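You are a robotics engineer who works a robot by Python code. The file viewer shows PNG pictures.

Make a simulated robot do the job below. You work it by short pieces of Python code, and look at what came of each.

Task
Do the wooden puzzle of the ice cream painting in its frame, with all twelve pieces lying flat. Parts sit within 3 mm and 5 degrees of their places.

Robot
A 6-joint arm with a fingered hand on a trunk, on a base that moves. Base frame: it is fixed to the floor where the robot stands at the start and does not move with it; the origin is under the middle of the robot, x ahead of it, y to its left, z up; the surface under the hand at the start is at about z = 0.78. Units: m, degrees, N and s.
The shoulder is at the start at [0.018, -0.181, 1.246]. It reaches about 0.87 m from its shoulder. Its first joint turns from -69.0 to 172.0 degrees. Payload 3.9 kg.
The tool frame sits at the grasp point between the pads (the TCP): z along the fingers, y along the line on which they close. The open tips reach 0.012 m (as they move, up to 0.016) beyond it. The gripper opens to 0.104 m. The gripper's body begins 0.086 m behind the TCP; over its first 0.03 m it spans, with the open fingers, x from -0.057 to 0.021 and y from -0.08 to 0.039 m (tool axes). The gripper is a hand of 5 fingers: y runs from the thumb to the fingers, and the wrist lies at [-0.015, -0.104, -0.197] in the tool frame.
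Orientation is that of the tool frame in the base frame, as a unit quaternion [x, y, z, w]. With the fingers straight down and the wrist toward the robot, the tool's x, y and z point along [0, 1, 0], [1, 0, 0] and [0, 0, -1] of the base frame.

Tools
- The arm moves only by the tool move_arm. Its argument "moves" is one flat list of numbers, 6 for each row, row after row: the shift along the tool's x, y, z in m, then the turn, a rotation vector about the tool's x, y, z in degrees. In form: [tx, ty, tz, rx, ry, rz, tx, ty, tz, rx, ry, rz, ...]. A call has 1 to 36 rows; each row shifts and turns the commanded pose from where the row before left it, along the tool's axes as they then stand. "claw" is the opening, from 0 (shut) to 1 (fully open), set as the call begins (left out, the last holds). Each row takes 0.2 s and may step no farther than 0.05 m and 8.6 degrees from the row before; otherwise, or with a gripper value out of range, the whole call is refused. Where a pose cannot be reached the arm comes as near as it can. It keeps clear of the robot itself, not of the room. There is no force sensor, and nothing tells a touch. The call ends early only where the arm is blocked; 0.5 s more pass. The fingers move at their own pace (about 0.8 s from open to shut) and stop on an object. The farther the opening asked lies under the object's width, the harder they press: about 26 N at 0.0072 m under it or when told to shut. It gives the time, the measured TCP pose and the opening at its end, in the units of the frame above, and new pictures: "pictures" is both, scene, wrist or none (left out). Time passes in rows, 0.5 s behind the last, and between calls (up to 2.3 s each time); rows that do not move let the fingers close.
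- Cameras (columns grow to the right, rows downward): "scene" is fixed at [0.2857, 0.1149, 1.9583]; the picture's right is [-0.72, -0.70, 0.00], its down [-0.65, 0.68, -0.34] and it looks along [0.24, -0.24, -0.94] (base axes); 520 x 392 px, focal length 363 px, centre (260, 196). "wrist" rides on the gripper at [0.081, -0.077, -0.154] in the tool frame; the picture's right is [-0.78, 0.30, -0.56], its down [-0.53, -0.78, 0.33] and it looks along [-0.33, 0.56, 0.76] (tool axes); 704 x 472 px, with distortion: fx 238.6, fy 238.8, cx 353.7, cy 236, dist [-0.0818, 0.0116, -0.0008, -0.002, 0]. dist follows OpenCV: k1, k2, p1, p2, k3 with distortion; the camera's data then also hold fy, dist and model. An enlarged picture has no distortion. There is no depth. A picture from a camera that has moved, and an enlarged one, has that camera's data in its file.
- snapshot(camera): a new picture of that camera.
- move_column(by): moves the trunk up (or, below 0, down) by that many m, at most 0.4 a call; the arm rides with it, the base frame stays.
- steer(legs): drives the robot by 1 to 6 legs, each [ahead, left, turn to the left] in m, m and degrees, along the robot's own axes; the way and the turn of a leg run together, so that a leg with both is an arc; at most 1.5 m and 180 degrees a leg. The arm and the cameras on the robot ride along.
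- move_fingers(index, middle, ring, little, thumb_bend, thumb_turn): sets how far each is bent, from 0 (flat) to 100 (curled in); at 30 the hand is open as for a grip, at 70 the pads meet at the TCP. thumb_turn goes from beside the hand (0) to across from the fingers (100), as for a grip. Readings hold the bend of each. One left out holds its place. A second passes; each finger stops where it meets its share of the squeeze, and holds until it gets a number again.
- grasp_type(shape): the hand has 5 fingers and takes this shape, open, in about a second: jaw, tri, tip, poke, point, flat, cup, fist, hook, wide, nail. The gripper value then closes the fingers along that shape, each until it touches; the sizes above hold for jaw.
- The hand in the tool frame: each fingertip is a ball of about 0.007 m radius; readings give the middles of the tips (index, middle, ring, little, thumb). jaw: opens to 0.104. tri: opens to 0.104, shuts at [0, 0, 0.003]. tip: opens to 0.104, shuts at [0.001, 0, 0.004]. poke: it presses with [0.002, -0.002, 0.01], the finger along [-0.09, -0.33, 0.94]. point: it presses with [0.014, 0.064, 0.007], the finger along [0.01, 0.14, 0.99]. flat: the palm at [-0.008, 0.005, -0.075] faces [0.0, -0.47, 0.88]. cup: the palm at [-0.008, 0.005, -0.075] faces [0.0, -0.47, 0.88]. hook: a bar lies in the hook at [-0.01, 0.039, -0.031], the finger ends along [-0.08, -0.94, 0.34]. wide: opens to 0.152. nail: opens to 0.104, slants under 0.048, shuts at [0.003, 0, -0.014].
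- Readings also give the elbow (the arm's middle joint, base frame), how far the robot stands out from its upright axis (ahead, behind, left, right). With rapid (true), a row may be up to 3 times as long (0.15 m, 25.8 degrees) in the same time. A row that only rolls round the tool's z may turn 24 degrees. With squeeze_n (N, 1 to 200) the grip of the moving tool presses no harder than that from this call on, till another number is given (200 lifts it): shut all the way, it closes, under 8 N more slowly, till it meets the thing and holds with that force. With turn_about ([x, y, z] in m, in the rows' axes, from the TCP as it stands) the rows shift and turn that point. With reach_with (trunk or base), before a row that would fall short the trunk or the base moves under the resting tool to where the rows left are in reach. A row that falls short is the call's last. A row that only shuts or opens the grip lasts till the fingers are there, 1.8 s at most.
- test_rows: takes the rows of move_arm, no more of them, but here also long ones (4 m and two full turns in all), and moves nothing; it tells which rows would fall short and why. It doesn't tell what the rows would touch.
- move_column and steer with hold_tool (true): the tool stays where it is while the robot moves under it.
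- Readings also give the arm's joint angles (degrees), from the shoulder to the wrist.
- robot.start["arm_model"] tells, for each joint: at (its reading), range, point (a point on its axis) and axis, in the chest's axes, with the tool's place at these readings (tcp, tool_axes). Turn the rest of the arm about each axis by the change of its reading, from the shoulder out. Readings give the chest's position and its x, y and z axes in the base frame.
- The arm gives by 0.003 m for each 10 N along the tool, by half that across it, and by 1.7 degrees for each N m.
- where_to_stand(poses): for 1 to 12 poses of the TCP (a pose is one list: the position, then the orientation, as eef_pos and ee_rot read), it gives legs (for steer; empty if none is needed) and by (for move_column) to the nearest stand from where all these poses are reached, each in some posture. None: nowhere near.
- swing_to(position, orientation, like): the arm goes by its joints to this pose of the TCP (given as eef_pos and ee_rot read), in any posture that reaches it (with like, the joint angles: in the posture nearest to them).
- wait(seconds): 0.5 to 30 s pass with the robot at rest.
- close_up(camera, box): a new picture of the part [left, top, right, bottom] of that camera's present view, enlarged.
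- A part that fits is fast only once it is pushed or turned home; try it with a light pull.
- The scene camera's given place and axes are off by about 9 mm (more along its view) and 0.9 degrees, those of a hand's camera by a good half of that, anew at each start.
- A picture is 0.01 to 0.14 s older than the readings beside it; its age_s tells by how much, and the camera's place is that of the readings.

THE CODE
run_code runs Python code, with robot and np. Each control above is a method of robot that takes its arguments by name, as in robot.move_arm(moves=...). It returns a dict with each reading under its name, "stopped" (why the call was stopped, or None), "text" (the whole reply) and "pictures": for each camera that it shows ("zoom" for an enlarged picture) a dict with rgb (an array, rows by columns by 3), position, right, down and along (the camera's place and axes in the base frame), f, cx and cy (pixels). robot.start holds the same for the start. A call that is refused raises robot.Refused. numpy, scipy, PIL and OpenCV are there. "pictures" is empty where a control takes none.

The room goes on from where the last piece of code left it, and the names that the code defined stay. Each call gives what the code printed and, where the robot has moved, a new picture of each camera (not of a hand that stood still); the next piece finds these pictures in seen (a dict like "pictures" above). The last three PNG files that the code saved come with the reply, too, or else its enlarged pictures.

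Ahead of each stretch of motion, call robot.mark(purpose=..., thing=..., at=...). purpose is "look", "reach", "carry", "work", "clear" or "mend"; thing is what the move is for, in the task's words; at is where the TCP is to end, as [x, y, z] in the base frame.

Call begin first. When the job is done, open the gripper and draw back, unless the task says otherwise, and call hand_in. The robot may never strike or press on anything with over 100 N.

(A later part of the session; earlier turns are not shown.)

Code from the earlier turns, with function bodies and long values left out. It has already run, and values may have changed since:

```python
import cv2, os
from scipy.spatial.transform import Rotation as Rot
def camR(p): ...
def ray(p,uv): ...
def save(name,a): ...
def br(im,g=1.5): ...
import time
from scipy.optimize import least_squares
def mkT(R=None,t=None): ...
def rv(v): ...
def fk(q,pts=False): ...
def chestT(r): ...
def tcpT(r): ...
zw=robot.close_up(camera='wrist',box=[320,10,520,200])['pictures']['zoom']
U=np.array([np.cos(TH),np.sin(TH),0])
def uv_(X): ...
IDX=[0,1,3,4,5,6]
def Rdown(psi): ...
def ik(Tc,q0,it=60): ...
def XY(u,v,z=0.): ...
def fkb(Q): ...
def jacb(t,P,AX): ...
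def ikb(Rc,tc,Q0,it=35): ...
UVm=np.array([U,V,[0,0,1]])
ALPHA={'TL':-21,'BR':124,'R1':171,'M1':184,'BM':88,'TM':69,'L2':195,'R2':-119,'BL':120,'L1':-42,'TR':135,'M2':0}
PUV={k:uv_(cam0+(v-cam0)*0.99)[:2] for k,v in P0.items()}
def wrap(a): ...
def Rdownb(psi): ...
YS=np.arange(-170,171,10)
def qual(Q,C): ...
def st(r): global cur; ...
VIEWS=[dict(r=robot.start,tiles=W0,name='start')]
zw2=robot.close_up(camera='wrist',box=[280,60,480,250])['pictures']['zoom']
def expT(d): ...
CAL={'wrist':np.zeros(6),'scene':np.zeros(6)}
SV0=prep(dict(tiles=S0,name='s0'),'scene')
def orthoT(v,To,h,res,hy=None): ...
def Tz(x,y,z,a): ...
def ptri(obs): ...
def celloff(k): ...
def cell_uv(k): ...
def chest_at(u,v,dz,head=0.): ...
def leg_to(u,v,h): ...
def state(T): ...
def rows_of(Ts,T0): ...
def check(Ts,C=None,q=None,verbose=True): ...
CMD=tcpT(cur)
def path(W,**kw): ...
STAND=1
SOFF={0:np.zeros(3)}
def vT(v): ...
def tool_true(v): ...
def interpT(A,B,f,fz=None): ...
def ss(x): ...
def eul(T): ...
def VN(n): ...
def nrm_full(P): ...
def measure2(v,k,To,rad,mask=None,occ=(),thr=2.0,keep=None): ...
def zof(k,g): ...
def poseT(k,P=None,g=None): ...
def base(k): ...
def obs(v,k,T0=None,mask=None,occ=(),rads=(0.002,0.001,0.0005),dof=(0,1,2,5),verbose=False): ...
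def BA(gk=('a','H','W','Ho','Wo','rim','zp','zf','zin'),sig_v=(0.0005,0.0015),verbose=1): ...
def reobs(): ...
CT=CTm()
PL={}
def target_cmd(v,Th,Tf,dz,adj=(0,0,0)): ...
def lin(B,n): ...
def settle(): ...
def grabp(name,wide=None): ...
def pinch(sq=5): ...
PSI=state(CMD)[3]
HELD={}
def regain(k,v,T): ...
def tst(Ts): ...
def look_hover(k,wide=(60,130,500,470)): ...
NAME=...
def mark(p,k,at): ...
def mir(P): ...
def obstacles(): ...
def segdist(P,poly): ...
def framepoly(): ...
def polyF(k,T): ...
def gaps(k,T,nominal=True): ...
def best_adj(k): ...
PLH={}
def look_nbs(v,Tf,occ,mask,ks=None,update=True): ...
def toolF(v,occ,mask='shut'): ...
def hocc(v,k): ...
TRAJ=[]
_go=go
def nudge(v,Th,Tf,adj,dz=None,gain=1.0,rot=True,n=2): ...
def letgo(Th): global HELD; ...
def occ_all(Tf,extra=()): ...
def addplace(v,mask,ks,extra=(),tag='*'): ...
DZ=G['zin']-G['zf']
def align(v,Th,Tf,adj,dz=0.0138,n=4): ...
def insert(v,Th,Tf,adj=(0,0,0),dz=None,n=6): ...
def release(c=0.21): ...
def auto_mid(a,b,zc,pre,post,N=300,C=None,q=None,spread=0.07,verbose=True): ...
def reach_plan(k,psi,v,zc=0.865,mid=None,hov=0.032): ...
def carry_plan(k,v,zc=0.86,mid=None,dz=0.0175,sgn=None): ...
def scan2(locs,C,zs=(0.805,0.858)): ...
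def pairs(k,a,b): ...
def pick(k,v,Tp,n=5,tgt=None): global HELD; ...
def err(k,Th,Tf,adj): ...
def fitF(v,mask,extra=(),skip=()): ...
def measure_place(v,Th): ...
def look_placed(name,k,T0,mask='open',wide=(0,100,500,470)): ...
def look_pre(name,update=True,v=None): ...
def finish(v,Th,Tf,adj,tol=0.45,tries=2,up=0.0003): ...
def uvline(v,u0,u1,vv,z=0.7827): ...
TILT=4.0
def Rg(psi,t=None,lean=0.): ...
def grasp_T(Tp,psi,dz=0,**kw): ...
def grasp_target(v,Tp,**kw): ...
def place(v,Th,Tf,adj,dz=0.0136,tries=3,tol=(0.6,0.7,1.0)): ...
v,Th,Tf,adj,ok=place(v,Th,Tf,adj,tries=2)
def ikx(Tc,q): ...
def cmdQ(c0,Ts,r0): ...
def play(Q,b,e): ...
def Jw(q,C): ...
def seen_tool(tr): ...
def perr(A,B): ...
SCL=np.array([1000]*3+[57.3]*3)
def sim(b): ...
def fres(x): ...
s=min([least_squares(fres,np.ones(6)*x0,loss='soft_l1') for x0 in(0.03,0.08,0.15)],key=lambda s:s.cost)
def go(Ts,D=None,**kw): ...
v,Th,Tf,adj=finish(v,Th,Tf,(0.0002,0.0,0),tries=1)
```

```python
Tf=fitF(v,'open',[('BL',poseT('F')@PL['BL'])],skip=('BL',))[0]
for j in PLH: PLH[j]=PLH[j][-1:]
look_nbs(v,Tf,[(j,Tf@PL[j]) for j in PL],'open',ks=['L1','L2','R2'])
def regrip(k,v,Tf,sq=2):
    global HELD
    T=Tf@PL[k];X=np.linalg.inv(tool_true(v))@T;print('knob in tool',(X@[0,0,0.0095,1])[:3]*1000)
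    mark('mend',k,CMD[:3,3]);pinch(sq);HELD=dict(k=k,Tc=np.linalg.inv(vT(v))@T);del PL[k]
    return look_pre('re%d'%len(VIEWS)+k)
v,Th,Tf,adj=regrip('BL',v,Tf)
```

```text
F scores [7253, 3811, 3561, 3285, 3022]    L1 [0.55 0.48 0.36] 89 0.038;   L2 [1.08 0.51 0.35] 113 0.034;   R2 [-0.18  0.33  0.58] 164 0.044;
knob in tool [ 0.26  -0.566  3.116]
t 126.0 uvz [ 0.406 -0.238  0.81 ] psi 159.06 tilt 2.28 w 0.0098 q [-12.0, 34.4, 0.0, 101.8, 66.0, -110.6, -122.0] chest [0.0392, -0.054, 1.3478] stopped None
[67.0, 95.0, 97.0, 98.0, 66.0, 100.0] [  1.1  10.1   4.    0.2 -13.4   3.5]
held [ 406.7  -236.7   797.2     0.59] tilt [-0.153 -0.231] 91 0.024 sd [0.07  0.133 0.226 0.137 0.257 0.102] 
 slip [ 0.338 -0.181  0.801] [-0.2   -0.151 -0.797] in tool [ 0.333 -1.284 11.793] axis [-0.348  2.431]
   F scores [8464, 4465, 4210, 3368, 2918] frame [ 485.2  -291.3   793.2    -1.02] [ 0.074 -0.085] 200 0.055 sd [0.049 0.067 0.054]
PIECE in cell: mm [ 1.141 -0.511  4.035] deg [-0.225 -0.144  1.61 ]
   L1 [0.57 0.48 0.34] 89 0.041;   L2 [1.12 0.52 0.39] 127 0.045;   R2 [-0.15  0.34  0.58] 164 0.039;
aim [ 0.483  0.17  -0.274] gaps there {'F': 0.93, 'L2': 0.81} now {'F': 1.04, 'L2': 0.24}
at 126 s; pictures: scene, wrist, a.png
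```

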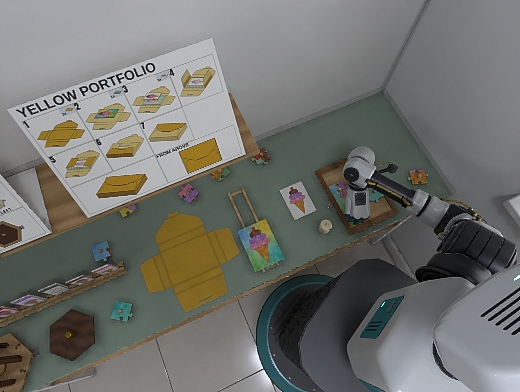

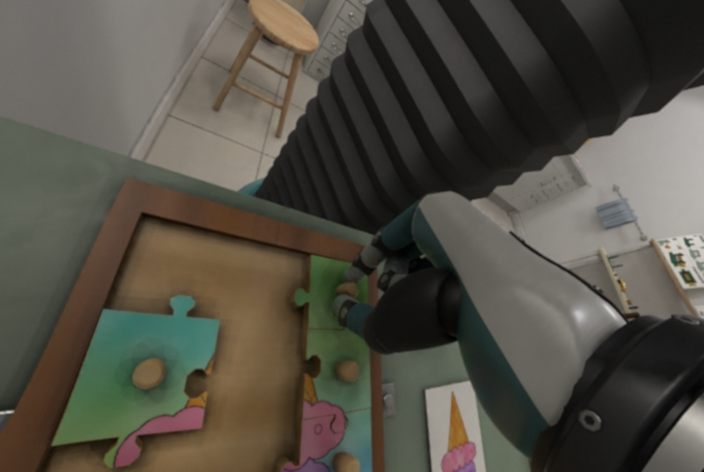

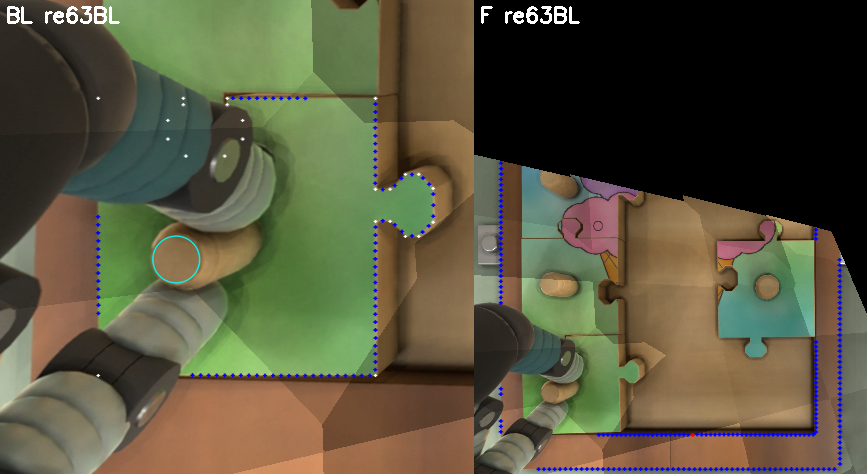

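```python
for j in ('L1','L2'): PLH[j]=[]
nudge(v,Th,Tf,(-0.0012,-0.0004,0),dz=0.0038,n=3)
v,Th,Tf,adj=look_pre('re2BL')
```

```text
nudge [-2.341  0.111 -0.235] -1.6097203031531773
t 126.8 uvz [ 0.403 -0.236  0.81 ] psi 157.53 tilt 2.22 w 0.0099 q [-12.8, 35.1, 0.0, 102.4, 67.2, -109.1, -120.6] chest [0.0391, -0.054, 1.3478] stopped None
   meas-cmd (tool) mm [-0.493  0.54   0.256] deg [-0.05  -0.101 -0.225]
held [ 403.2  -235.6   798.6    -0.99] tilt [ 0.253 -0.699] 99 0.017 sd [0.065 0.126 0.217 0.132 0.252 0.096] 
 slip [ 0.161  0.136 -0.079] [ 0.318 -0.56  -0.038] in tool [ 0.147 -1.387 11.869] axis [0.152 2.835]
   F scores [8253, 5415, 4522, 4277, 3412] frame [ 483.9  -291.    794.6    -1.07] [ 0.044 -0.01 ] 169 0.049 sd [0.052 0.084 0.055]
PIECE in cell: mm [-1.017  0.047  4.058] deg [ 0.208 -0.689  0.084]
   L1 [0.56 0.48 0.38] 86 0.038;   L2 [0.34 0.42 0.67] 132 0.04;   R2 [-0.13  0.31  0.59] 156 0.039;
aim [0.119 0.026 0.019] gaps there {'F': 1.19, 'L2': 0.95} now {'F': 0.27, 'L2': 0.17}
at 127 s; pictures: scene, wrist, a.png
```

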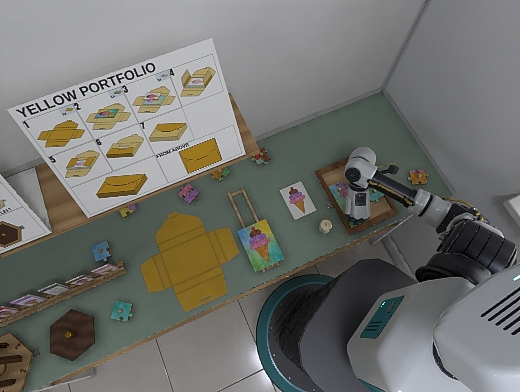

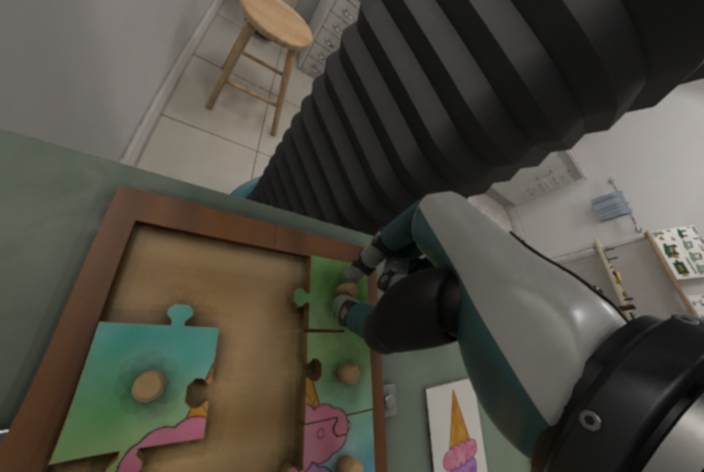

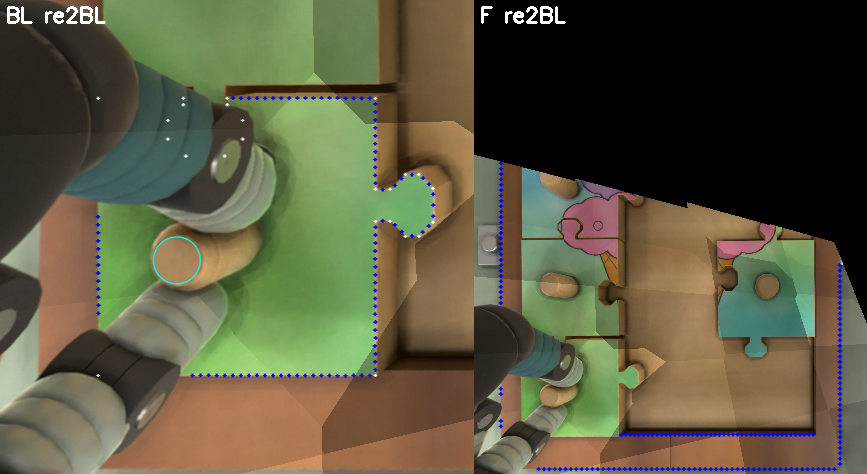

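```python
PLH['L2']=PLH['L2'][-1:]
nudge(v,Th,Tf,(-0.0001,0.0,-0.35),dz=0.0030,n=2)
v,Th,Tf,adj=look_pre('re3BL');e,tl,z=err('BL',Th,Tf,(-0.0001,0,-0.2))
if np.hypot(e[0],e[1])<0.6:
    v=letgo(Th);Tf=fitF(v,'open',[('BL',poseT('F')@PL['BL'])],skip=('BL',))[0];look_nbs(v,Tf,[(j,Tf@PL[j]) for j in PL],'open',ks=['L1','L2'])
```

```text
nudge [ 0.917 -0.047 -1.058] -0.43376213782628387
t 127.4 uvz [ 0.403 -0.237  0.809] psi 157.06 tilt 2.36 w 0.0099 q [-12.7, 35.2, 0.0, 101.9, 67.4, -108.7, -120.5] chest [0.039, -0.0539, 1.3478] stopped None
   meas-cmd (tool) mm [0.802 1.558 0.529] deg [-0.203 -0.032 -0.191]
held [ 403.6  -237.3   797.     -1.44] tilt [0.033 0.151] 100 0.02 sd [0.062 0.124 0.21  0.129 0.248 0.097] 
 slip [-0.33  -0.165  0.494] [-0.385  0.867  0.011] in tool [ 0.423 -1.116 11.388] axis [-0.523  2.17 ]
   F scores [9351, 4439, 4032, 3230, 2872] frame [ 484.   -292.1   793.8    -1.01] [ 0.084 -0.044] 169 0.053 sd [0.053 0.083 0.056]
PIECE in cell: mm [-0.7   -0.375  3.266] deg [-0.052  0.194 -0.436]
   L1 [0.56 0.44 0.35] 87 0.024;   L2 [0.25 0.31 0.84] 127 0.037;   R2 [-0.18  0.27  0.57] 156 0.052;
aim [ 0.072 -0.05   0.024] gaps there {'F': 1.26, 'L2': 0.93} now {'F': 0.29, 'L2': 0.11}
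at 127 s; pictures: scene, wrist, a.png
```

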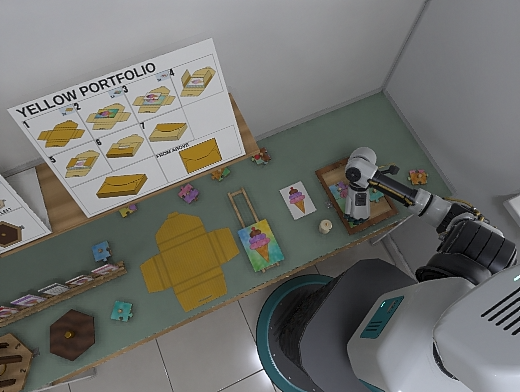

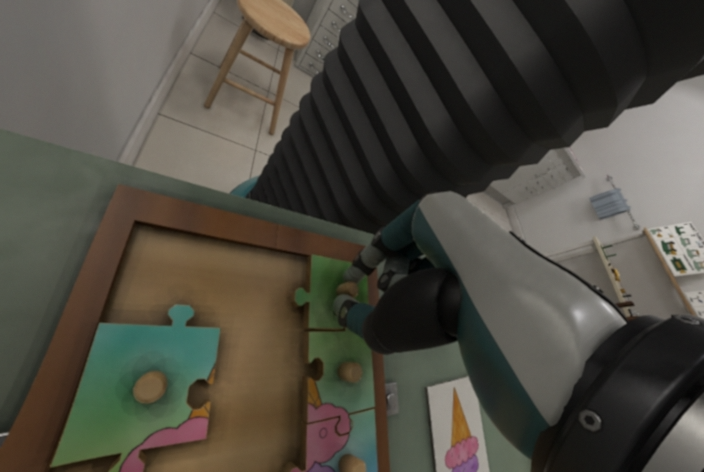

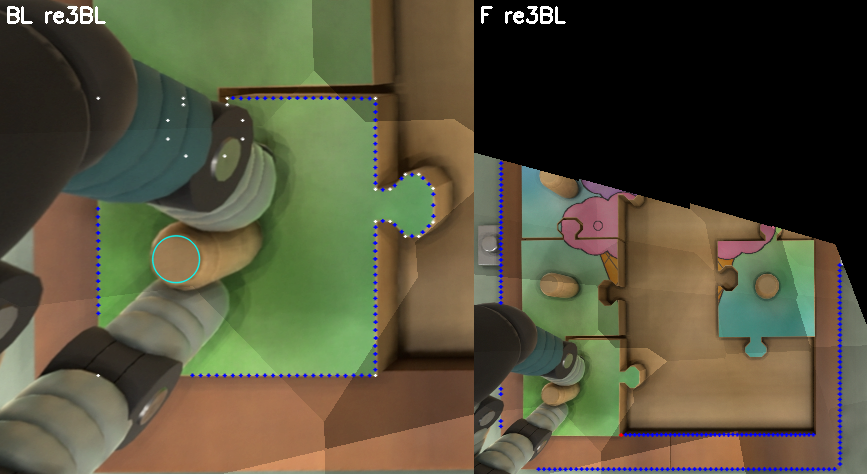

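```python
v=letgo(Th);Tf=fitF(v,'open',[('BL',poseT('F')@PL['BL'])],skip=('BL',))[0]
for j in ('L1','L2'): PLH[j]=PLH[j][-1:]
look_nbs(v,Tf,[(j,Tf@PL[j]) for j in PL],'open',ks=['L1','L2','R2'])
for k in ('M2','BM','TL','M1','TM','R1','BR'):
    adj=best_adj(k);print(k,np.array(adj)*[1000,1000,1],gaps(k,mkT(t=celloff(k))@Tz(adj[0],adj[1],0,adj[2])))
save('a.png',np.zeros((8,8,3),np.uint8))
```

```text
t 128.5 uvz [ 0.403 -0.237  0.809] psi 157.06 tilt 2.34 w 0.0211 q [-12.7, 35.1, 0.0, 101.9, 67.4, -108.6, -120.6] chest [0.0391, -0.0539, 1.3478] stopped None
   F scores [9215, 4304, 4001, 3283, 3033] free fit [-0.495 -0.35   3.387] [-0.067  0.107 -0.495] 0.021 | flat fit [-0.525 -0.308] -0.52 0.022 98
   F scores [9215, 4304, 4007, 3284, 3033]    L1 [0.58 0.43 0.35] 87 0.02;   L2 [0.29 0.33 0.83] 113 0.027;   R2 [-0.17  0.26  0.56] 156 0.052;
M2 [ 0.099  0.225 -0.302] {'F': 43.79, 'M1?': 0.86, 'L2': 0.68, 'BM?': 0.74, 'R2': 0.63}
BM [-0.399 -0.302  0.223] {'F': 0.72, 'M2?': 0.68, 'BL': 0.76, 'BR?': 0.7}
TL [ 0.427  0.283 -0.131] {'F': 0.74, 'L1': 0.74, 'TM?': 0.61}
M1 [ 0.357  0.194 -0.256] {'F': 43.69, 'TM?': 0.63, 'L1': 0.66, 'M2?': 0.59, 'R1?': 0.74}
TM [-0.006 -0.137 -0.014] {'F': 0.89, 'TL?': 0.99, 'M1?': 0.97, 'TR': 0.87}
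R1 [-0.021  0.053 -0.488] {'F': 1.05, 'TR': 0.75, 'M1?': 0.82, 'R2': 0.69}
BR [-0.208 -0.053  0.082] {'F': 0.98, 'R2': 0.93, 'BM?': 0.85}
at 129 s; pictures: scene, wrist, a.png
```

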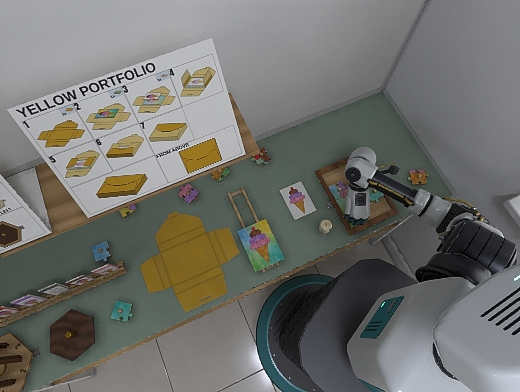

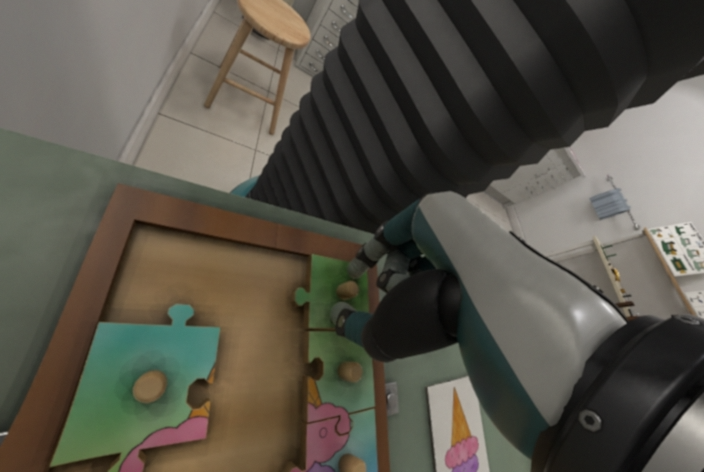

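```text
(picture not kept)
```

```python
for n,a_,b_ in [('shelf top',(371,178),(293,236)),('shelf bot',(340,212),(279,254)),('back top',(488,155),(457,152)),('post foot',(150,436),(198,360))]:
    print(n,uv_(ptri([(VIEWS[0],zw,a_),(VIEWS[1],zw2,b_)])))
def punp(v,p,uv,z):
    T=vT(v);d=T[:3,:3]@(np.linalg.inv(camR(p).T)@ray(p,np.array(uv,float)));return T[:3,3]+d*(z-T[2,3])/d[2]
print('bracket tip',[uv_(punp(VIEWS[0],zw,(325,229),z)) for z in(1.1,1.09,1.08)])
# left part of the table, calibrated
im=br(orthoT(SV0,Tz(*XY(0.58,0.45,0.783),-21),0.27,0.0008,0.5),1.4).copy()
for u in np.arange(0.35,0.85,0.05):y=int((0.85-u)/0.0008);cv2.line(im,(0,y),(15,y),(255,255,255));cv2.putText(im,'%.2f'%u,(17,y+4),0,0.4,(255,255,255))
for vv in np.arange(0,0.95,0.1):x=int((0.95-vv)/0.0008);cv2.line(im,(x,660),(x,675),(255,255,255));cv2.putText(im,'%.1f'%vv,(x-10,655),0,0.4,(255,255,255))
save('a.png',im)
save('b.png',br(VN('hovTR')['tiles'][0]['rgb'][:8,:8]))
```

```text
shelf top [0.62  0.016 1.121]
shelf bot [0.622 0.016 1.107]
back top [0.816 0.013 1.122]
post foot [0.797 0.031 0.789]
bracket tip [array([0.622, 0.016, 1.1  ]), array([0.649, 0.021, 1.09 ]), array([0.677, 0.026, 1.08 ])]
at 129 s; pictures: a.png, b.png
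```

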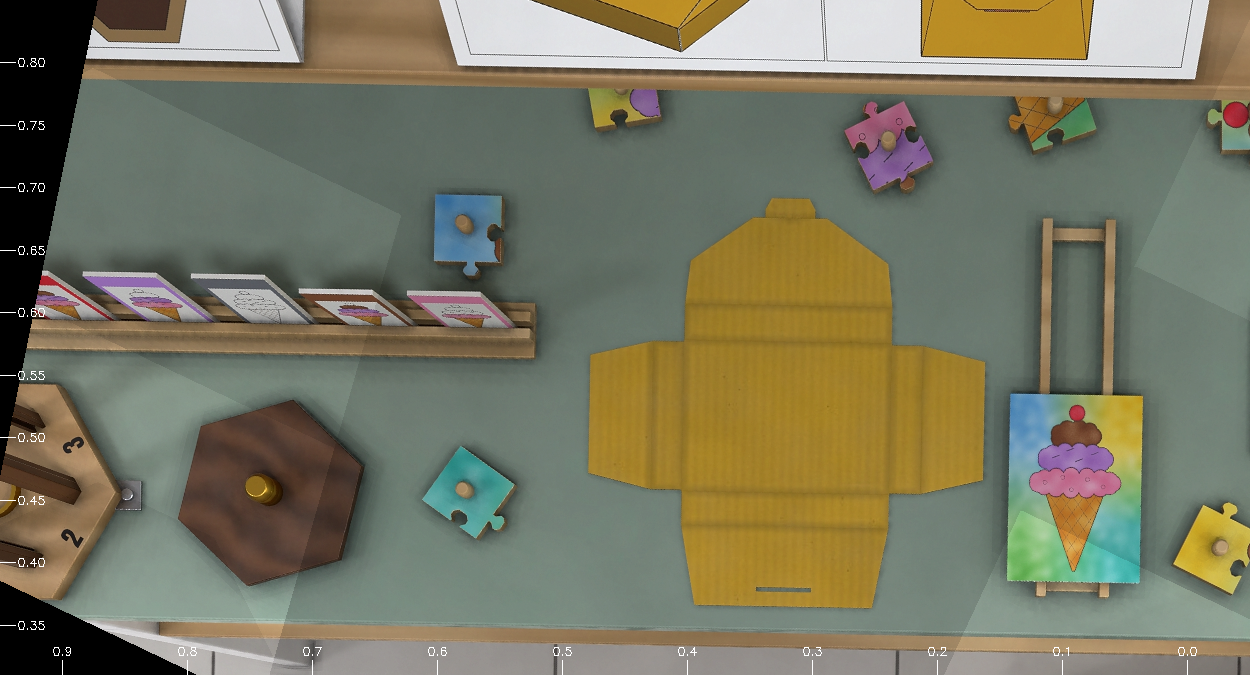

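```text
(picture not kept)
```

```python
def rawray(v,uv): T=vT(v);d=np.append(nrm_full([uv])[0],1);return T[:3,3],T[:3,:3]@d
A=[];b=[]
for n,pts in [('hovBL',[(350,149),(495,0)]),('hovL1',[(292,66),(320,0)]),('preTR',[(410,96),(511,0)]),('rel3TR',[(395,77),(465,0)]),('preL1',[(432,95),(516,0)]),('frame1',[(500,206),(700,119)])]:
    for p in pts:
        o,d=rawray(VN(n),p);o=UVm@o;d=UVm@d;nn=np.array([-d[1],d[0]])/np.hypot(d[0],d[1]);A.append(nn);b.append(nn@o[:2])
x=np.linalg.lstsq(np.array(A),np.array(b),rcond=None)[0];print('wall corner',x,(np.array(A)@x-b)*1000)
Tc=CT@expT(CAL['wrist'])
def hand_pt(uv,xp): d=Tc[:3,:3]@np.append(nrm_full([uv])[0],1);return (Tc[:3,3]+d*(xp-Tc[0,3])/d[0])*1000
for uv in [(352,260),(365,238),(383,222),(400,211),(418,199),(435,192),(470,200),(510,227)]: print(uv,hand_pt(uv,0.004).round(0),hand_pt(uv,0.012).round(0))
for uv in [(335,330),(364,346),(378,360),(400,358),(430,350),(458,345)]: print(uv,hand_pt(uv,0.0).round(0),hand_pt(uv,0.01).round(0))
# card top: scene + wrist 'up'
print(cur['text'])
z1=robot.close_up(camera='scene',box=[60,230,147,295])['pictures']['zoom'];save('a.png',br(z1['rgb']))
save('b.png',br(orthoT(VIEWS[1],Tz(*XY(0.66,0.62,0.783),-21),0.12,0.0005,0.16),1.3))
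```

```text
wall corner [ 0.821 -0.619] [  0.201   1.33    4.8     2.484   1.13    3.799   3.712   5.135  -1.295 -21.209   0.499  -0.398]
(352, 260) [ 4. 26.  6.] [ 12.  16. -10.]
(365, 238) [ 4. 45. -3.] [ 12.  33. -18.]
(383, 222) [  4.  53. -23.] [ 12.  40. -36.]
(400, 211) [  4.  54. -41.] [ 12.  41. -52.]
(418, 199) [  4.  56. -58.] [ 12.  43. -68.]
(435, 192) [  4.  53. -73.] [ 12.  40. -81.]
(470, 200) [  4.  30. -98.] [  12.   20. -103.]
(510, 227) [   4.    4. -115.] [  12.   -4. -119.]
(335, 330) [  0. -31.   2.] [ 10. -35. -17.]
(364, 346) [  0. -40. -35.] [ 10. -44. -50.]
(378, 360) [  0. -47. -50.] [ 10. -49. -62.]
(400, 358) [  0. -45. -64.] [ 10. -48. -75.]
(430, 350) [  0. -41. -80.] [ 10. -44. -88.]
(458, 345) [  0. -39. -92.] [ 10. -43. -99.]
time: 128.5
eef_pos: [0.2912, -0.3655, 0.8087]
ee_rot: [-0.391, 0.92, 0.02, -0.004]
gripper_width: 0.0211
shape: tip
bend: [61.0, 93.0, 95.0, 96.0, 61.0, 100.0]
fingertips: [[0.0002, 0.0181, 0.0034], [-0.0091, -0.0028, -0.0478], [-0.0248, -0.0067, -0.0561], [-0.0371, -0.0085, -0.0622], [0.0004, -0.0188, 0.0032]]
joint angles: [-12.7, 35.1, 0.0, 101.9, 67.4, -108.6, -120.6]
elbow: [0.0752, -0.4214, 1.0785]
joints allow a turn about the tool's z of: [220.0, -10.0]
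trunk travel left (down, up): [-0.451, 0.007]
robot x, y, heading: [0.0698, -0.0469, 3.9]
stands out: [0.334, 0.325, 0.288, 0.461]
chest position: [0.0391, -0.0539, 1.3478]
chest axes: [[0.9976, 0.0696, 0.0001], [-0.0696, 0.9976, 0.0033], [0.0001, -0.0033, 1.0]]
at 129 s; pictures: a.png, b.png
```

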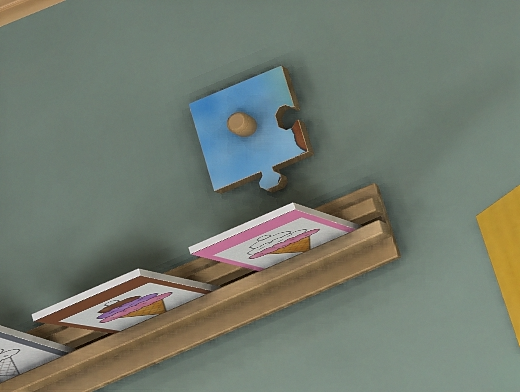

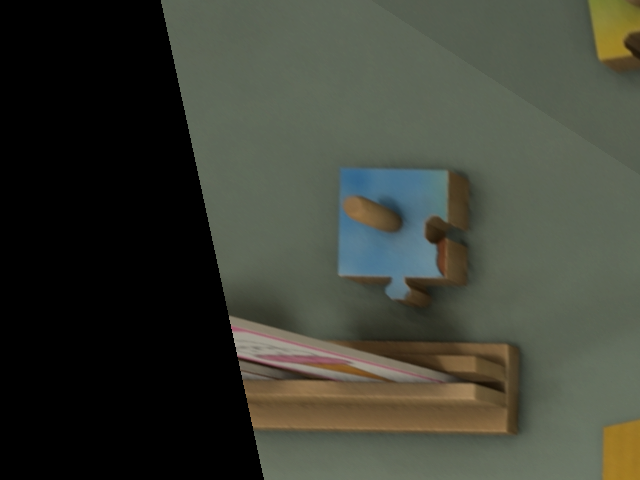

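```python
HS=np.array([(2,32,-12,9),(3,41,-35,11),(3,40,-60,13),(8,25,-75,20),(-20,25,-75,20),(-42,20,-75,18),(-10,12,-40,12),(-28,12,-48,12),(-45,8,-55,12),(0,-29,-18,10),(0,-34,-45,16),(0,-30,-75,22),(-17,-20,-100,42),(-15,-45,-120,42),(-15,-75,-158,40),(88,-85,-165,25),(55,-82,-165,15)])/1000
def spheres(Q,C):
    R,t,P,AX=fkb(Q);S=[];r=[]
    def seg(a,b,rad,n):
        for s in np.linspace(0,1,n): S.append(a+(b-a)*s);r.append(rad)
    seg(P[:,1],P[:,3],0.06,4);S.append(P[:,3]);r.append(0.075)
    e=P[:,4]+AX[:,4]*(((P[:,5]-P[:,4])*AX[:,4]).sum(1))[:,None]
    seg(P[:,3],P[:,4],0.055,2); seg(P[:,4],e,0.033,6)
    ax=P[:,5]-e; ax/=np.linalg.norm(ax,axis=1)[:,None]
    seg(e-ax*0.005,P[:,5]+ax*0.015,0.048,3)
    for h in HS:S.append(t+R@h[:3]);r.append(h[3])
    return np.stack(S,1)@C[:3,:3].T+C[:3,3],np.array(r)
BOX={'back':([0.827,-2,0],[2,2,3]),'right':([-2,-2,0],[2,-0.6,3]),'shelf':([0.617,0.012,1.103],[0.9,2,1.6]),'brk':([0.635,0.012,1.085],[0.9,0.045,1.2]),
 'post':([0.792,0.008,0],[0.9,0.04,1.2]),'table':([0.337,-1,0.7],[0.9,2,0.765]),'candle':([0.392,-0.156,0.7],[0.442,-0.104,0.832]),'cards':([0.572,0.525,0.7],[0.588,1.2,0.872]),'lid':([0.42,0.70,0.7],[0.48,0.76,0.83])}
def clear(Q,C,detail=False):
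    S,r=spheres(Q,C);S=S@UVm.T;S[...,0]-=0.018*S[...,1];D={}
    for k,(lo,hi) in BOX.items():
        d=np.maximum(np.array(lo)-S,S-np.array(hi))
        D[k]=(np.linalg.norm(np.maximum(d,0),axis=2)+np.minimum(d.max(2),0)-r).min(1)
    return D if detail else np.min(list(D.values()),0)
def Lscan2(locs,zs,C,Rl):
    Ci=np.linalg.inv(C);n=len(locs);m=len(YS)
    Rc=np.tile(Ci[:3,:3]@Rdownb(YS-21.)@Rl,(n,1,1));yy=np.tile(YS,n);best=np.full(n*m,-1.)
    tcs=[np.repeat(np.array([Ci[:3,:3]@XY(l[0],l[1],z[i])+Ci[:3,3] for l,z in zip(locs,zs)]),m,0) for i in(0,1)]
    for sd in ([-20,25,0,85,0,-65,0],[10,30,0,60,30,-55,0]):
        Q0=np.tile(np.array(sd,float),(n*m,1));Q0[:,6]=40-yy*0.9;Q0[:,4]+=np.clip(yy*0.5,-25,60)
        Q,ok=ikb(Rc,tcs[0],Q0,14);Q=wrap(Q);ok&=(Q[:,5]<0)&(Q[:,1]<90);i=np.where(ok)[0]
        if not len(i):continue
        Q2,ok2=ikb(Rc[i],tcs[1][i],Q[i],6);s=np.where(ok2,np.minimum(qual(Q[i],C),qual(Q2,C)),-1);best[i]=np.maximum(best[i],s)
    return best.reshape(n,m)
def Rloc(t,l): return rv([-np.radians(t),0,0])@rv([0,np.radians(l),0])
rem=['M2','TM','BM','M1','R1','TL','BR'];ORI=[(4,0),(4,-15),(4,15)]
PS_={};QS_={};t0=time.time()
def runscan(cands,limit=100):
    t0=time.time()
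    for S in cands:
        if S in PS_:continue
        C=chest_at(S[0],S[1],S[3],S[2]);ks=[k for k in rem if -0.25<S[1]-PUV[k][1]<0.7];PS_[S]={};QS_[S]={}
        kq=rem if S[1]<0.42 else []
        for o in ORI:
            s=Lscan2([PUV[k] for k in ks]+[cell_uv(k) for k in kq],[(0.804,0.855 if k in('M2','BR') else 0.828) for k in ks]+[(0.81,0.857)]*len(kq),C,Rloc(*o))
            for i,k in enumerate(ks):PS_[S][(k,o)]=s[i]
            for i,k in enumerate(kq):QS_[S][(k,o)]=s[len(ks)+i]
        if time.time()-t0>limit:print('cut');return
CANDS=[(0.09,round(float(vv),2),h,dz) for vv in np.arange(0.1,0.81,0.07) for h in(-21,-10,0,12) for dz in(0.1,0.03,-0.05)]
runscan(CANDS);print(len(PS_),len(CANDS),time.time()-t0)
def pair2(k,Sp,Sq):
    best=(-1,)
    for o in ORI:
        if (k,o) in PS_[Sp] and (k,o) in QS_[Sq]:
            s,y=pairs(k,PS_[Sp][(k,o)],QS_[Sq][(k,o)]);s=min(s,1.3)-0.05*(o[1]!=0)
            if s>best[0]:best=(round(s,2),y,o[1])
    return best
for k in rem:
    o=sorted(PS_,key=lambda S:-pair2(k,S,S)[0])[:4];print(k,[(S,pair2(k,S,S)) for S in o])
```

```text
132 132 32.5124146938324
M2 [((0.09, 0.1, -21, 0.1), (1.3, (-70, -50), 0)), ((0.09, 0.17, -21, 0.1), (1.3, (-70, -50), 0)), ((0.09, 0.1, -10, 0.1), (1.26, (-110, -90), 0)), ((0.09, 0.1, -21, 0.03), (1.25, (-80, -60), 0))]
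TM [((0.09, 0.17, -21, 0.03), (1.2, (-30, -121), 15)), ((0.09, 0.17, 0, 0.1), (1.2, (-30, -121), 15)), ((0.09, 0.24, -21, 0.03), (1.2, (-30, -121), 15)), ((0.09, 0.24, 0, 0.1), (1.2, (-30, -121), 15))]
BM [((0.09, 0.31, -21, 0.03), (1.06, (30, -80), -15)), ((0.09, 0.24, -10, 0.1), (1.03, (20, -90), -15)), ((0.09, 0.31, -10, 0.1), (1.03, (30, -80), -15)), ((0.09, 0.38, -21, 0.03), (1.03, (20, -90), -15))]
M1 [((0.09, 0.1, 12, 0.1), (0.81, (0, 152), 0)), ((0.09, 0.17, 0, 0.03), (0.62, (-40, 112), 0)), ((0.09, 0.17, 12, 0.1), (0.58, (70, -137), -15)), ((0.09, 0.1, 12, 0.03), (0.52, (-10, 142), 15))]
R1 [((0.09, 0.31, -10, -0.05), (0.23, (80, -110), -15)), ((0.09, 0.31, 0, -0.05), (0.23, (70, -120), -15)), ((0.09, 0.24, 12, 0.03), (0.19, (30, -160), 0)), ((0.09, 0.38, 0, -0.05), (0.12, (90, -100), -15))]
TL [((0.09, 0.38, 0, 0.1), (0.02, (-10, -9), 0)), ((0.09, 0.38, 0, 0.03), (-0.27, (40, 40), -15)), ((0.09, 0.38, -10, 0.03), (-0.82, (10, 10), 0)), ((0.09, 0.1, -21, 0.1), (-1,))]
BR [((0.09, 0.38, -10, 0.1), (-0.62, (130, -15), 0)), ((0.09, 0.38, 12, 0.1), (-0.66, (130, -15), -15)), ((0.09, 0.38, 0, 0.1), (-0.69, (90, -55), 0)), ((0.09, 0.1, -21, 0.1), (-1,))]
at 129 s; pictures: none, as the robot has not moved
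```

```python
TB={S:{k:pair2(k,S,S) for k in rem[:4]} for S in PS_ if S[1]<0.42}
for S in sorted(TB,key=lambda S:-sum(min(max(x[0],0),1) for x in TB[S].values()))[:8]:print(S,TB[S])
for k in ('M1','R1','TL','BR'):
    out=[]
    for Sq in TB:
        for Sp in PS_:
            if Sp[1]<=Sq[1]:continue
            p=pair2(k,Sp,Sq);cost=-min(p[0],1.1)+0.8*abs(Sp[1]-Sq[1])+0.15*(Sp[3]!=Sq[3])+0.002*abs(Sp[2]-Sq[2]);out.append((cost,Sp,Sq,p))
    print(k)
    for o in sorted(out)[:6]:print('  ',o[1:])
```

```text
(0.09, 0.17, -10, 0.1) {'M2': (1.25, (-110, -90), 15), 'TM': (1.16, (-30, -121), 15), 'BM': (0.95, (40, -70), -15), 'M1': (-1,)}
(0.09, 0.1, 12, 0.1) {'M2': (0.54, (-120, -100), -15), 'TM': (1.05, (-20, -111), 15), 'BM': (0.56, (-50, -160), 15), 'M1': (0.81, (0, 152), 0)}
(0.09, 0.17, 0, 0.1) {'M2': (0.87, (-130, -110), 15), 'TM': (1.2, (-30, -121), 15), 'BM': (0.86, (20, -90), -15), 'M1': (-0.11, (80, -127), -15)}
(0.09, 0.17, -21, 0.03) {'M2': (1.25, (-80, -60), 0), 'TM': (1.2, (-30, -121), 15), 'BM': (0.71, (40, -70), -15), 'M1': (-0.38, (70, -137), -15)}
(0.09, 0.1, 0, 0.1) {'M2': (0.78, (-90, -70), -15), 'TM': (1.05, (-20, -111), 15), 'BM': (0.85, (40, -70), -15), 'M1': (-0.55, (10, 162), 0)}
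(0.09, 0.1, -21, 0.03) {'M2': (1.25, (-80, -60), 0), 'TM': (1.05, (-20, -111), 15), 'BM': (0.49, (30, -80), 0), 'M1': (-1,)}
(0.09, 0.1, -10, 0.1) {'M2': (1.26, (-110, -90), 0), 'TM': (1.07, (-30, -121), 15), 'BM': (0.39, (-10, -120), 15), 'M1': (-1,)}
(0.09, 0.17, -10, 0.03) {'M2': (0.76, (-90, -70), -15), 'TM': (1.04, (20, -71), 0), 'BM': (0.56, (40, -70), -15), 'M1': (-0.67, (90, -117), -15)}
M1
   ((0.09, 0.17, 12, -0.05), (0.09, 0.1, -21, -0.05), (1.08, (-50, 102), -15))
   ((0.09, 0.17, 12, 0.03), (0.09, 0.1, -10, 0.03), (1.04, (-50, 102), 0))
   ((0.09, 0.24, 12, 0.03), (0.09, 0.1, -10, 0.03), (1.09, (-60, 92), 0))
   ((0.09, 0.24, 12, 0.03), (0.09, 0.1, -21, 0.03), (1.12, (-70, 82), 0))
   ((0.09, 0.31, 0, 0.03), (0.09, 0.1, -10, 0.03), (1.09, (-60, 92), 0))
   ((0.09, 0.24, 0, 0.03), (0.09, 0.1, -10, 0.03), (1.03, (-50, 102), 0))
R1
   ((0.09, 0.38, 12, -0.05), (0.09, 0.31, -10, -0.05), (0.63, (80, -110), -15))
   ((0.09, 0.31, 12, 0.1), (0.09, 0.17, 12, 0.1), (0.61, (60, -130), -15))
   ((0.09, 0.45, 12, -0.05), (0.09, 0.31, -10, -0.05), (0.63, (80, -110), -15))
   ((0.09, 0.24, 12, -0.05), (0.09, 0.17, 12, 0.1), (0.66, (70, -120), -15))
   ((0.09, 0.24, 12, 0.03), (0.09, 0.17, 12, 0.1), (0.66, (70, -120), -15))
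   ((0.09, 0.31, 12, 0.03), (0.09, 0.24, 0, 0.03), (0.53, (70, -120), -15))
TL
   ((0.09, 0.38, 12, -0.05), (0.09, 0.24, -21, -0.05), (1.08, (60, 60), 0))
   ((0.09, 0.38, 12, -0.05), (0.09, 0.17, -21, -0.05), (1.19, (50, 50), 15))
   ((0.09, 0.38, 12, 0.03), (0.09, 0.17, -10, 0.03), (1.07, (60, 60), 0))
   ((0.09, 0.38, 12, 0.03), (0.09, 0.17, -21, 0.03), (1.08, (60, 60), 0))
   ((0.09, 0.45, 12, -0.05), (0.09, 0.24, -21, -0.05), (1.08, (60, 60), 0))
   ((0.09, 0.45, 0, -0.05), (0.09, 0.24, -21, -0.05), (1.05, (60, 60), 0))
BR
   ((0.09, 0.45, 12, 0.1), (0.09, 0.38, -21, 0.1), (1.18, (60, -85), 15))
   ((0.09, 0.52, 0, 0.1), (0.09, 0.38, -21, 0.1), (1.18, (60, -85), 15))
   ((0.09, 0.52, 12, 0.1), (0.09, 0.38, -10, 0.1), (1.12, (30, -115), 15))
   ((0.09, 0.59, -10, 0.1), (0.09, 0.38, -10, 0.1), (1.1, (40, -105), 15))
   ((0.09, 0.45, 12, 0.1), (0.09, 0.31, -21, 0.1), (1.3, (90, -55), 0))
   ((0.09, 0.52, 12, 0.1), (0.09, 0.38, -21, 0.1), (1.26, (70, -75), 0))
at 129 s; pictures: none, as the robot has not moved
```

```python
for dz in (0.1,0.03):
  for k in ('BM','M1','R1','TL','BR'):
    out=[]
    for Sq in TB:
        for Sp in PS_:
            if Sp[1]<Sq[1] or Sp[3]!=dz or Sq[3]!=dz:continue
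            p=pair2(k,Sp,Sq);cost=-min(p[0],1.0)+0.4*abs(Sp[1]-Sq[1])+0.001*abs(Sp[2]-Sq[2]);out.append((cost,Sp[1:3],Sq[1:3],p))
    print(dz,k,[o[1:] for o in sorted(out)[:4]])
out=[]
for Sq in TB:
    for Sp in PS_: p=pair2('R1',Sp,Sq);out.append((-p[0]+0.1*abs(Sp[1]-Sq[1]),Sp,Sq,p))
for o in sorted(out)[:6]:print(o[1:])
```

```text
0.1 BM [((0.24, -10), (0.24, -10), (1.03, (20, -90), -15)), ((0.31, -10), (0.31, -10), (1.03, (30, -80), -15)), ((0.38, -10), (0.38, -10), (1.03, (20, -90), -15)), ((0.24, 0), (0.24, -10), (1.03, (20, -90), -15))]
0.1 M1 [((0.38, 12), (0.1, -10), (1.08, (-70, 82), 0)), ((0.31, 12), (0.1, 0), (0.95, (-60, 92), 0)), ((0.38, 0), (0.1, 0), (0.95, (-60, 92), 0)), ((0.45, 12), (0.1, -10), (1.08, (-70, 82), 0))]
0.1 R1 [((0.31, 12), (0.17, 12), (0.61, (60, -130), -15)), ((0.38, 12), (0.17, 12), (0.61, (60, -130), -15)), ((0.45, 12), (0.17, 12), (0.61, (60, -130), -15)), ((0.52, 12), (0.17, 12), (0.61, (60, -130), -15))]
0.1 TL [((0.38, 12), (0.1, 0), (1.08, (60, 60), 0)), ((0.38, 12), (0.17, 0), (0.97, (60, 60), 0)), ((0.38, 12), (0.1, -10), (1.13, (40, 40), 15)), ((0.38, 12), (0.17, -10), (0.97, (60, 60), 0))]
0.1 BR [((0.45, 12), (0.38, -21), (1.18, (60, -85), 15)), ((0.52, 0), (0.38, -10), (1.01, (50, -95), 15)), ((0.52, 0), (0.38, -21), (1.18, (60, -85), 15)), ((0.52, 12), (0.38, -10), (1.12, (30, -115), 15))]
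0.03 BM [((0.24, -21), (0.24, -21), (1.02, (30, -80), -15)), ((0.31, -21), (0.31, -21), (1.06, (30, -80), -15)), ((0.38, -21), (0.38, -21), (1.03, (20, -90), -15)), ((0.31, -10), (0.31, -21), (1.03, (20, -90), -15))]
0.03 M1 [((0.17, 12), (0.1, -10), (1.04, (-50, 102), 0)), ((0.24, 0), (0.1, -10), (1.03, (-50, 102), 0)), ((0.24, 12), (0.1, -10), (1.09, (-60, 92), 0)), ((0.24, 12), (0.1, -21), (1.12, (-70, 82), 0))]
0.03 R1 [((0.45, 12), (0.1, 0), (0.72, (-50, 119), 0)), ((0.52, 0), (0.1, 0), (0.72, (-50, 119), 0)), ((0.52, 12), (0.1, 0), (0.72, (-50, 119), 0)), ((0.59, 0), (0.1, 0), (0.72, (-50, 119), 0))]
0.03 TL [((0.52, 12), (0.38, -10), (0.98, (-60, -59), -15)), ((0.38, 12), (0.17, -10), (1.07, (60, 60), 0)), ((0.52, 12), (0.38, -21), (0.98, (-60, -59), -15)), ((0.38, 12), (0.17, -21), (1.08, (60, 60), 0))]
0.03 BR [((0.66, -21), (0.38, -21), (1.03, (40, -105), 15)), ((0.66, -10), (0.38, -21), (1.06, (60, -85), 0)), ((0.66, -21), (0.31, -21), (1.01, (30, -115), 15)), ((0.73, -21), (0.38, -21), (1.21, (20, -125), 15))]
((0.09, 0.38, 12, -0.05), (0.09, 0.1, 0, 0.03), (0.72, (-50, 119), 0))
((0.09, 0.45, 0, -0.05), (0.09, 0.1, 0, 0.03), (0.72, (-50, 119), 0))
((0.09, 0.45, 12, -0.05), (0.09, 0.1, 0, 0.03), (0.72, (-50, 119), 0))
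((0.09, 0.45, 12, 0.03), (0.09, 0.1, 0, 0.03), (0.72, (-50, 119), 0))
((0.09, 0.52, -10, -0.05), (0.09, 0.1, 0, 0.03), (0.72, (-50, 119), 0))
((0.09, 0.52, 0, -0.05), (0.09, 0.1, 0, 0.03), (0.72, (-50, 119), 0))
at 129 s; pictures: none, as the robot has not moved
```

```python
def Rl_of(T): return Rdown(state(T)[3]-21).T@T[:3,:3]
def mkpath(W,R1,vmax=0.04,wmax=8.0,acc=0.4,vend=0.4,f0=0.08,f1=0.85):
    R0=Rl_of(CMD);Ts,D=path(W,vmax=vmax,wmax=wmax,acc=acc,vend=vend);n=len(Ts);w=Rot.from_matrix(R0.T@R1).as_rotvec()
    while True:
        out=[T@mkT(R0@rv(w*ss(((i+1)/n-f0)/(f1-f0)))) for i,T in enumerate(Ts)]
        if np.linalg.norm(np.array(rows_of(out,CMD)).reshape(-1,6)[:,3:],axis=1).max()<8.55:return out,D
        vmax*=0.92;wmax*=0.92;acc*=0.9;Ts,D=path(W,vmax=vmax,wmax=wmax,acc=acc,vend=vend);n=len(Ts)
def drive(u,v_,h,carry=False):
    global CMD,PSI,STAND
    C0_=cur['robot x, y, heading'];r=st(robot.steer(legs=[leg_to(u,v_,h)]));C1=r['robot x, y, heading'];print(C1,'u,v',uv_(C1[:2]))
    CMD=Tz(C1[0],C1[1],0,C1[2])@np.linalg.inv(Tz(C0_[0],C0_[1],0,C0_[2]))@CMD;PSI+=wrap(C1[2]-C0_[2]);STAND+=1;SOFF[STAND]=np.zeros(3)
    E=np.linalg.inv(CMD)@tcpT(r);print('   meas-cmd',E[:3,3]*1000,eul(E));return r
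def drive_check(u,v_,h):
    x,y,hd=cur['robot x, y, heading'];B0=Tz(x,y,0,hd);Cc=np.linalg.inv(B0)@chestT(cur);Tt=np.linalg.inv(B0)@CMD;l=leg_to(u,v_,h);out={};q=np.array(cur['joint angles'])[None]
    for s in np.linspace(0,1,15):
        th=np.radians(l[2])*s;Vm=np.eye(2) if abs(th)<1e-6 else np.array([[np.sin(th),-(1-np.cos(th))],[1-np.cos(th),np.sin(th)]])/th
        B=B0@Tz(*(Vm@np.array(l[:2])*s),0,l[2]*s)
        for k,d in clear(q,B@Cc,True).items():out[k]=min(out.get(k,9),float(d[0]))
        out['base_u']=max(out.get('base_u',0),float(B[:3,3]@U))
    print('drive',np.round(l,3),{k:round(d,3) for k,d in out.items() if d<0.1},'tool ends',state(B@Tt));return out
a=state(CMD);PSI=a[3]
Ts,D=mkpath([(a[0],a[1],a[2]+0.025,a[3]),(a[0]+0.005,a[1],0.86,a[3]-8),(0.45,-0.235,0.885,125)],Rloc(4,0));check(Ts)
if tst(Ts):
    go(Ts,D);mark('reach','M2',poseT('M2')[:3,3]+[0,0,0.0135])
    o=drive_check(0.09,0.16,-11)
    if min(x for k,x in o.items() if k!='base_u')>0.03: drive(0.09,0.16,-11)
```

```text
n 9 ik True margin 6.4 sig 0.050 maxstep 6.8 {'table': 0.05, 'candle': 0.038} qend [-20.  61.   0. 107.  99. -79. -93.]
every row is in reach
t 130.7 uvz [ 0.449 -0.236  0.884] psi 125.02 tilt 4.26 w 0.0212 q [-20.6, 61.9, 0.0, 108.2, 99.4, -77.4, -92.8] chest [0.0391, -0.0542, 1.3469] stopped None
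   meas-cmd (tool) mm [ 1.218 -0.024  1.101] deg [-0.264 -0.061 -0.025]
drive [  0.061   0.169 -14.9  ] {'right': 0.068, 'candle': 0.06, 'base_u': 0.09} tool ends [  0.39   -0.144   0.885 110.1  ]
t 132.7 uvz [ 0.388 -0.142  0.885] psi 110.09 tilt 4.13 w 0.0212 q [-20.6, 61.9, 0.0, 108.3, 99.3, -77.4, -92.7] chest [0.1092, 0.1202, 1.3474] stopped None
[0.1397, 0.117, -11.4] u,v [0.088 0.159]
   meas-cmd [-2.827  3.472  0.644] [-0.128 -0.055 -0.384]
at 133 s; pictures: scene, wrist
```

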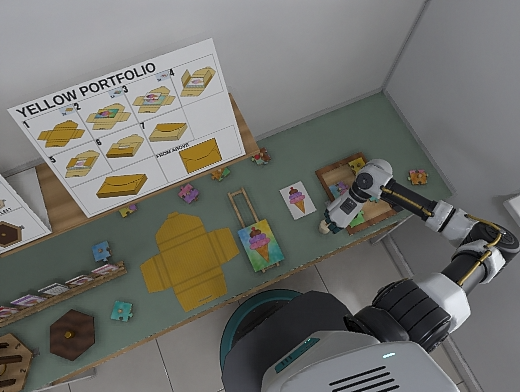

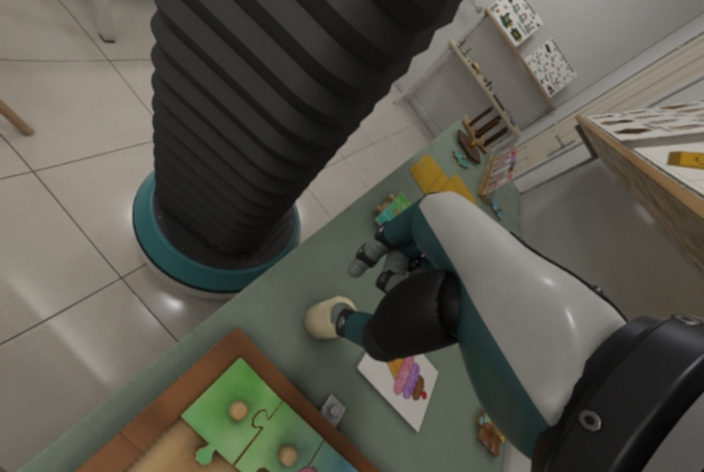

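```python
import inspect
print(SOFF, TILT, DZ, NAME)
z=robot.close_up(camera='scene',box=[100,40,460,330])['pictures']['zoom']
save('a.png',z['rgb'])
w=robot.snapshot(camera='wrist')['pictures']['wrist'];save('b.png',w['rgb'])
print(state(CMD),state(tcpT(cur)))
```

```text
{0: array([0., 0., 0.]), 1: array([-0.,  0.,  0.]), 2: array([0., 0., 0.])} 4.0 0.0033200212542467966 {'TL': 'blue corner piece', 'TM': 'cherry piece', 'TR': 'yellow corner piece', 'L1': 'blue edge piece with the scoops', 'M1': 'purple and pink middle piece', 'R1': 'yellow edge piece with the scoops', 'L2': 'green edge piece', 'M2': 'cone middle piece', 'R2': 'teal edge piece', 'BL': 'green corner piece', 'BM': 'cone tip piece', 'BR': 'teal corner piece'}
[  0.386  -0.146   0.885 109.7  ] [  0.388  -0.142   0.885 110.085]
at 133 s; pictures: a.png, b.png
```

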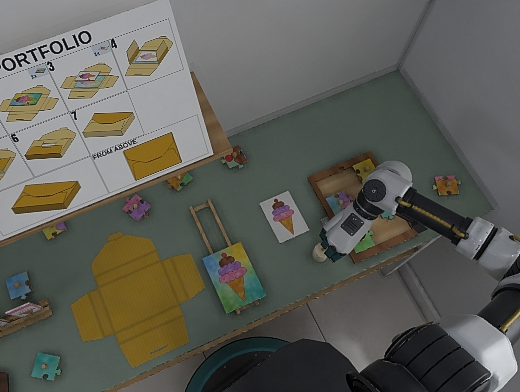

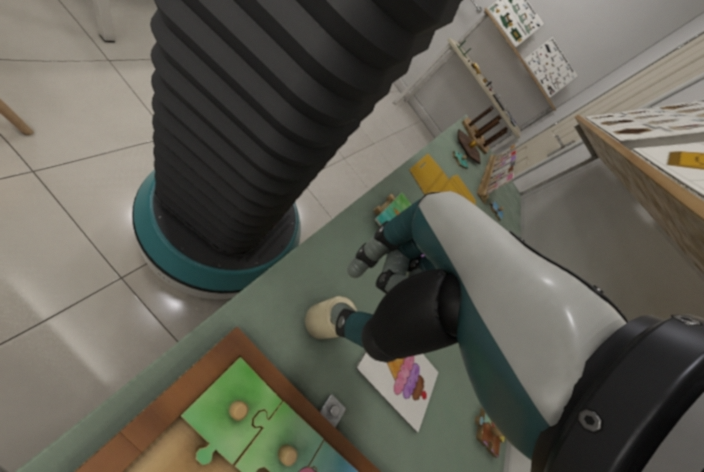

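```python
CMD=tcpT(cur);PSI=state(CMD)[3]
C=chestT(cur);print(YS)
np.set_printoptions(linewidth=220,suppress=True)
def show2(k,C,oris=((4,0),(4,15),(4,-15))):
    for o in oris:
        s=Lscan2([PUV[k],cell_uv(k)],[(0.804,0.855 if k in('M2','BR') else 0.828),(0.81,0.857)],C,Rloc(*o))
        d=wrap(-21-ALPHA[k]);print(k,o,'turn %.0f'%d,pairs(k,s[0],s[1]))
        print('  pick ',' '.join('%d:%.1f'%(y,x) for y,x in zip(YS,s[0]) if x>0.3))
        print('  place',' '.join('%d:%.1f'%(y,x) for y,x in zip(YS,s[1]) if x>0.3))
show2('M2',C,((4,0),));show2('TM',C);show2('BM',C)
```

```text
[-170 -160 -150 -140 -130 -120 -110 -100  -90  -80  -70  -60  -50  -40  -30  -20  -10    0   10   20   30   40   50   60   70   80   90  100  110  120  130  140  150  160  170]
M2 (4, 0) turn 20 (1.25, (-80, -60))
  pick  -110:0.8 -100:1.2 -90:1.2 -80:1.3 -70:1.2 -60:1.0 -50:0.8 -40:0.5 -30:0.3 -10:0.5
  place -120:0.3 -110:0.7 -100:1.2 -90:1.7 -80:1.8 -70:1.7 -60:1.6 -50:1.5 -40:1.4 -30:1.1 -20:0.8 -10:0.5 40:0.6 50:0.8 60:1.0 70:1.0 80:0.9 90:0.8 100:0.6 110:0.4
TM (4, 0) turn -92 (0.97, (-20, -111))
  pick  -40:0.4 -30:0.7 -20:1.0 -10:0.9 0:0.9 10:0.8 20:0.8
  place -130:0.3 -120:1.0 -110:1.4 -100:1.7 -90:1.9 -80:2.0 -70:2.0 -60:2.0 -50:2.0 -40:1.8 -30:1.7 -20:1.5 -10:1.3 0:1.1 10:1.0 20:1.1 30:1.1 40:1.0 50:0.7
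TM (4, 15) turn -92 (1.1, (-30, -121))
  pick  -60:0.7 -50:1.0 -40:1.0 -30:1.1 -20:1.1 -10:1.0 0:0.8
  place -140:0.9 -130:1.3 -120:1.7 -110:1.9 -100:2.0 -90:2.0 -80:2.0 -70:1.9 -60:1.8 -50:1.6 -40:1.4 -30:1.2 -20:1.0 -10:0.9 0:0.9 10:1.0 20:0.8
TM (4, -15) turn -92 (0.78, (20, -71))
  pick  -10:0.6 0:0.7 10:0.7 20:0.8 30:0.7 40:0.8 50:0.6
  place -100:0.7 -90:1.2 -80:1.5 -70:1.8 -60:2.0 -50:2.0 -40:2.0 -30:1.9 -20:1.8 -10:1.6 0:1.4 10:1.3 20:1.1 30:1.0 40:1.0 50:1.1 60:1.1 70:0.9 80:0.3
BM (4, 0) turn -110 (0.52, (10, -100))
  pick  0:0.4 10:0.5 20:0.5
  place -110:0.6 -100:1.1 -90:1.6 -80:1.5 -70:1.4 -60:1.3 -50:1.1 -40:0.9 -30:0.5 60:0.6 70:0.8 80:0.9 90:1.0 100:1.0 110:1.0 120:1.0 130:0.5
BM (4, 15) turn -110 (0.44, (-10, -120))
  pick  -30:0.5 -20:0.6 -10:0.4
  place -130:0.4 -120:1.0 -110:1.5 -100:1.6 -90:1.6 -80:1.5 -70:1.3 -60:1.0 -50:0.7 40:0.8 50:0.9 60:1.0 70:0.9 80:0.8 90:0.7 100:0.6
BM (4, -15) turn -110 (0.82, (40, -70))
  pick  20:0.4 30:0.7 40:0.8 50:0.5
  place -90:0.7 -80:1.2 -70:1.7 -60:1.6 -50:1.6 -40:1.4 -30:1.3 -20:1.0 -10:0.7 80:0.6 90:0.8 100:0.9 110:1.0 120:1.0 130:0.9 140:0.7
at 133 s; pictures: none, as the robot has not moved
```

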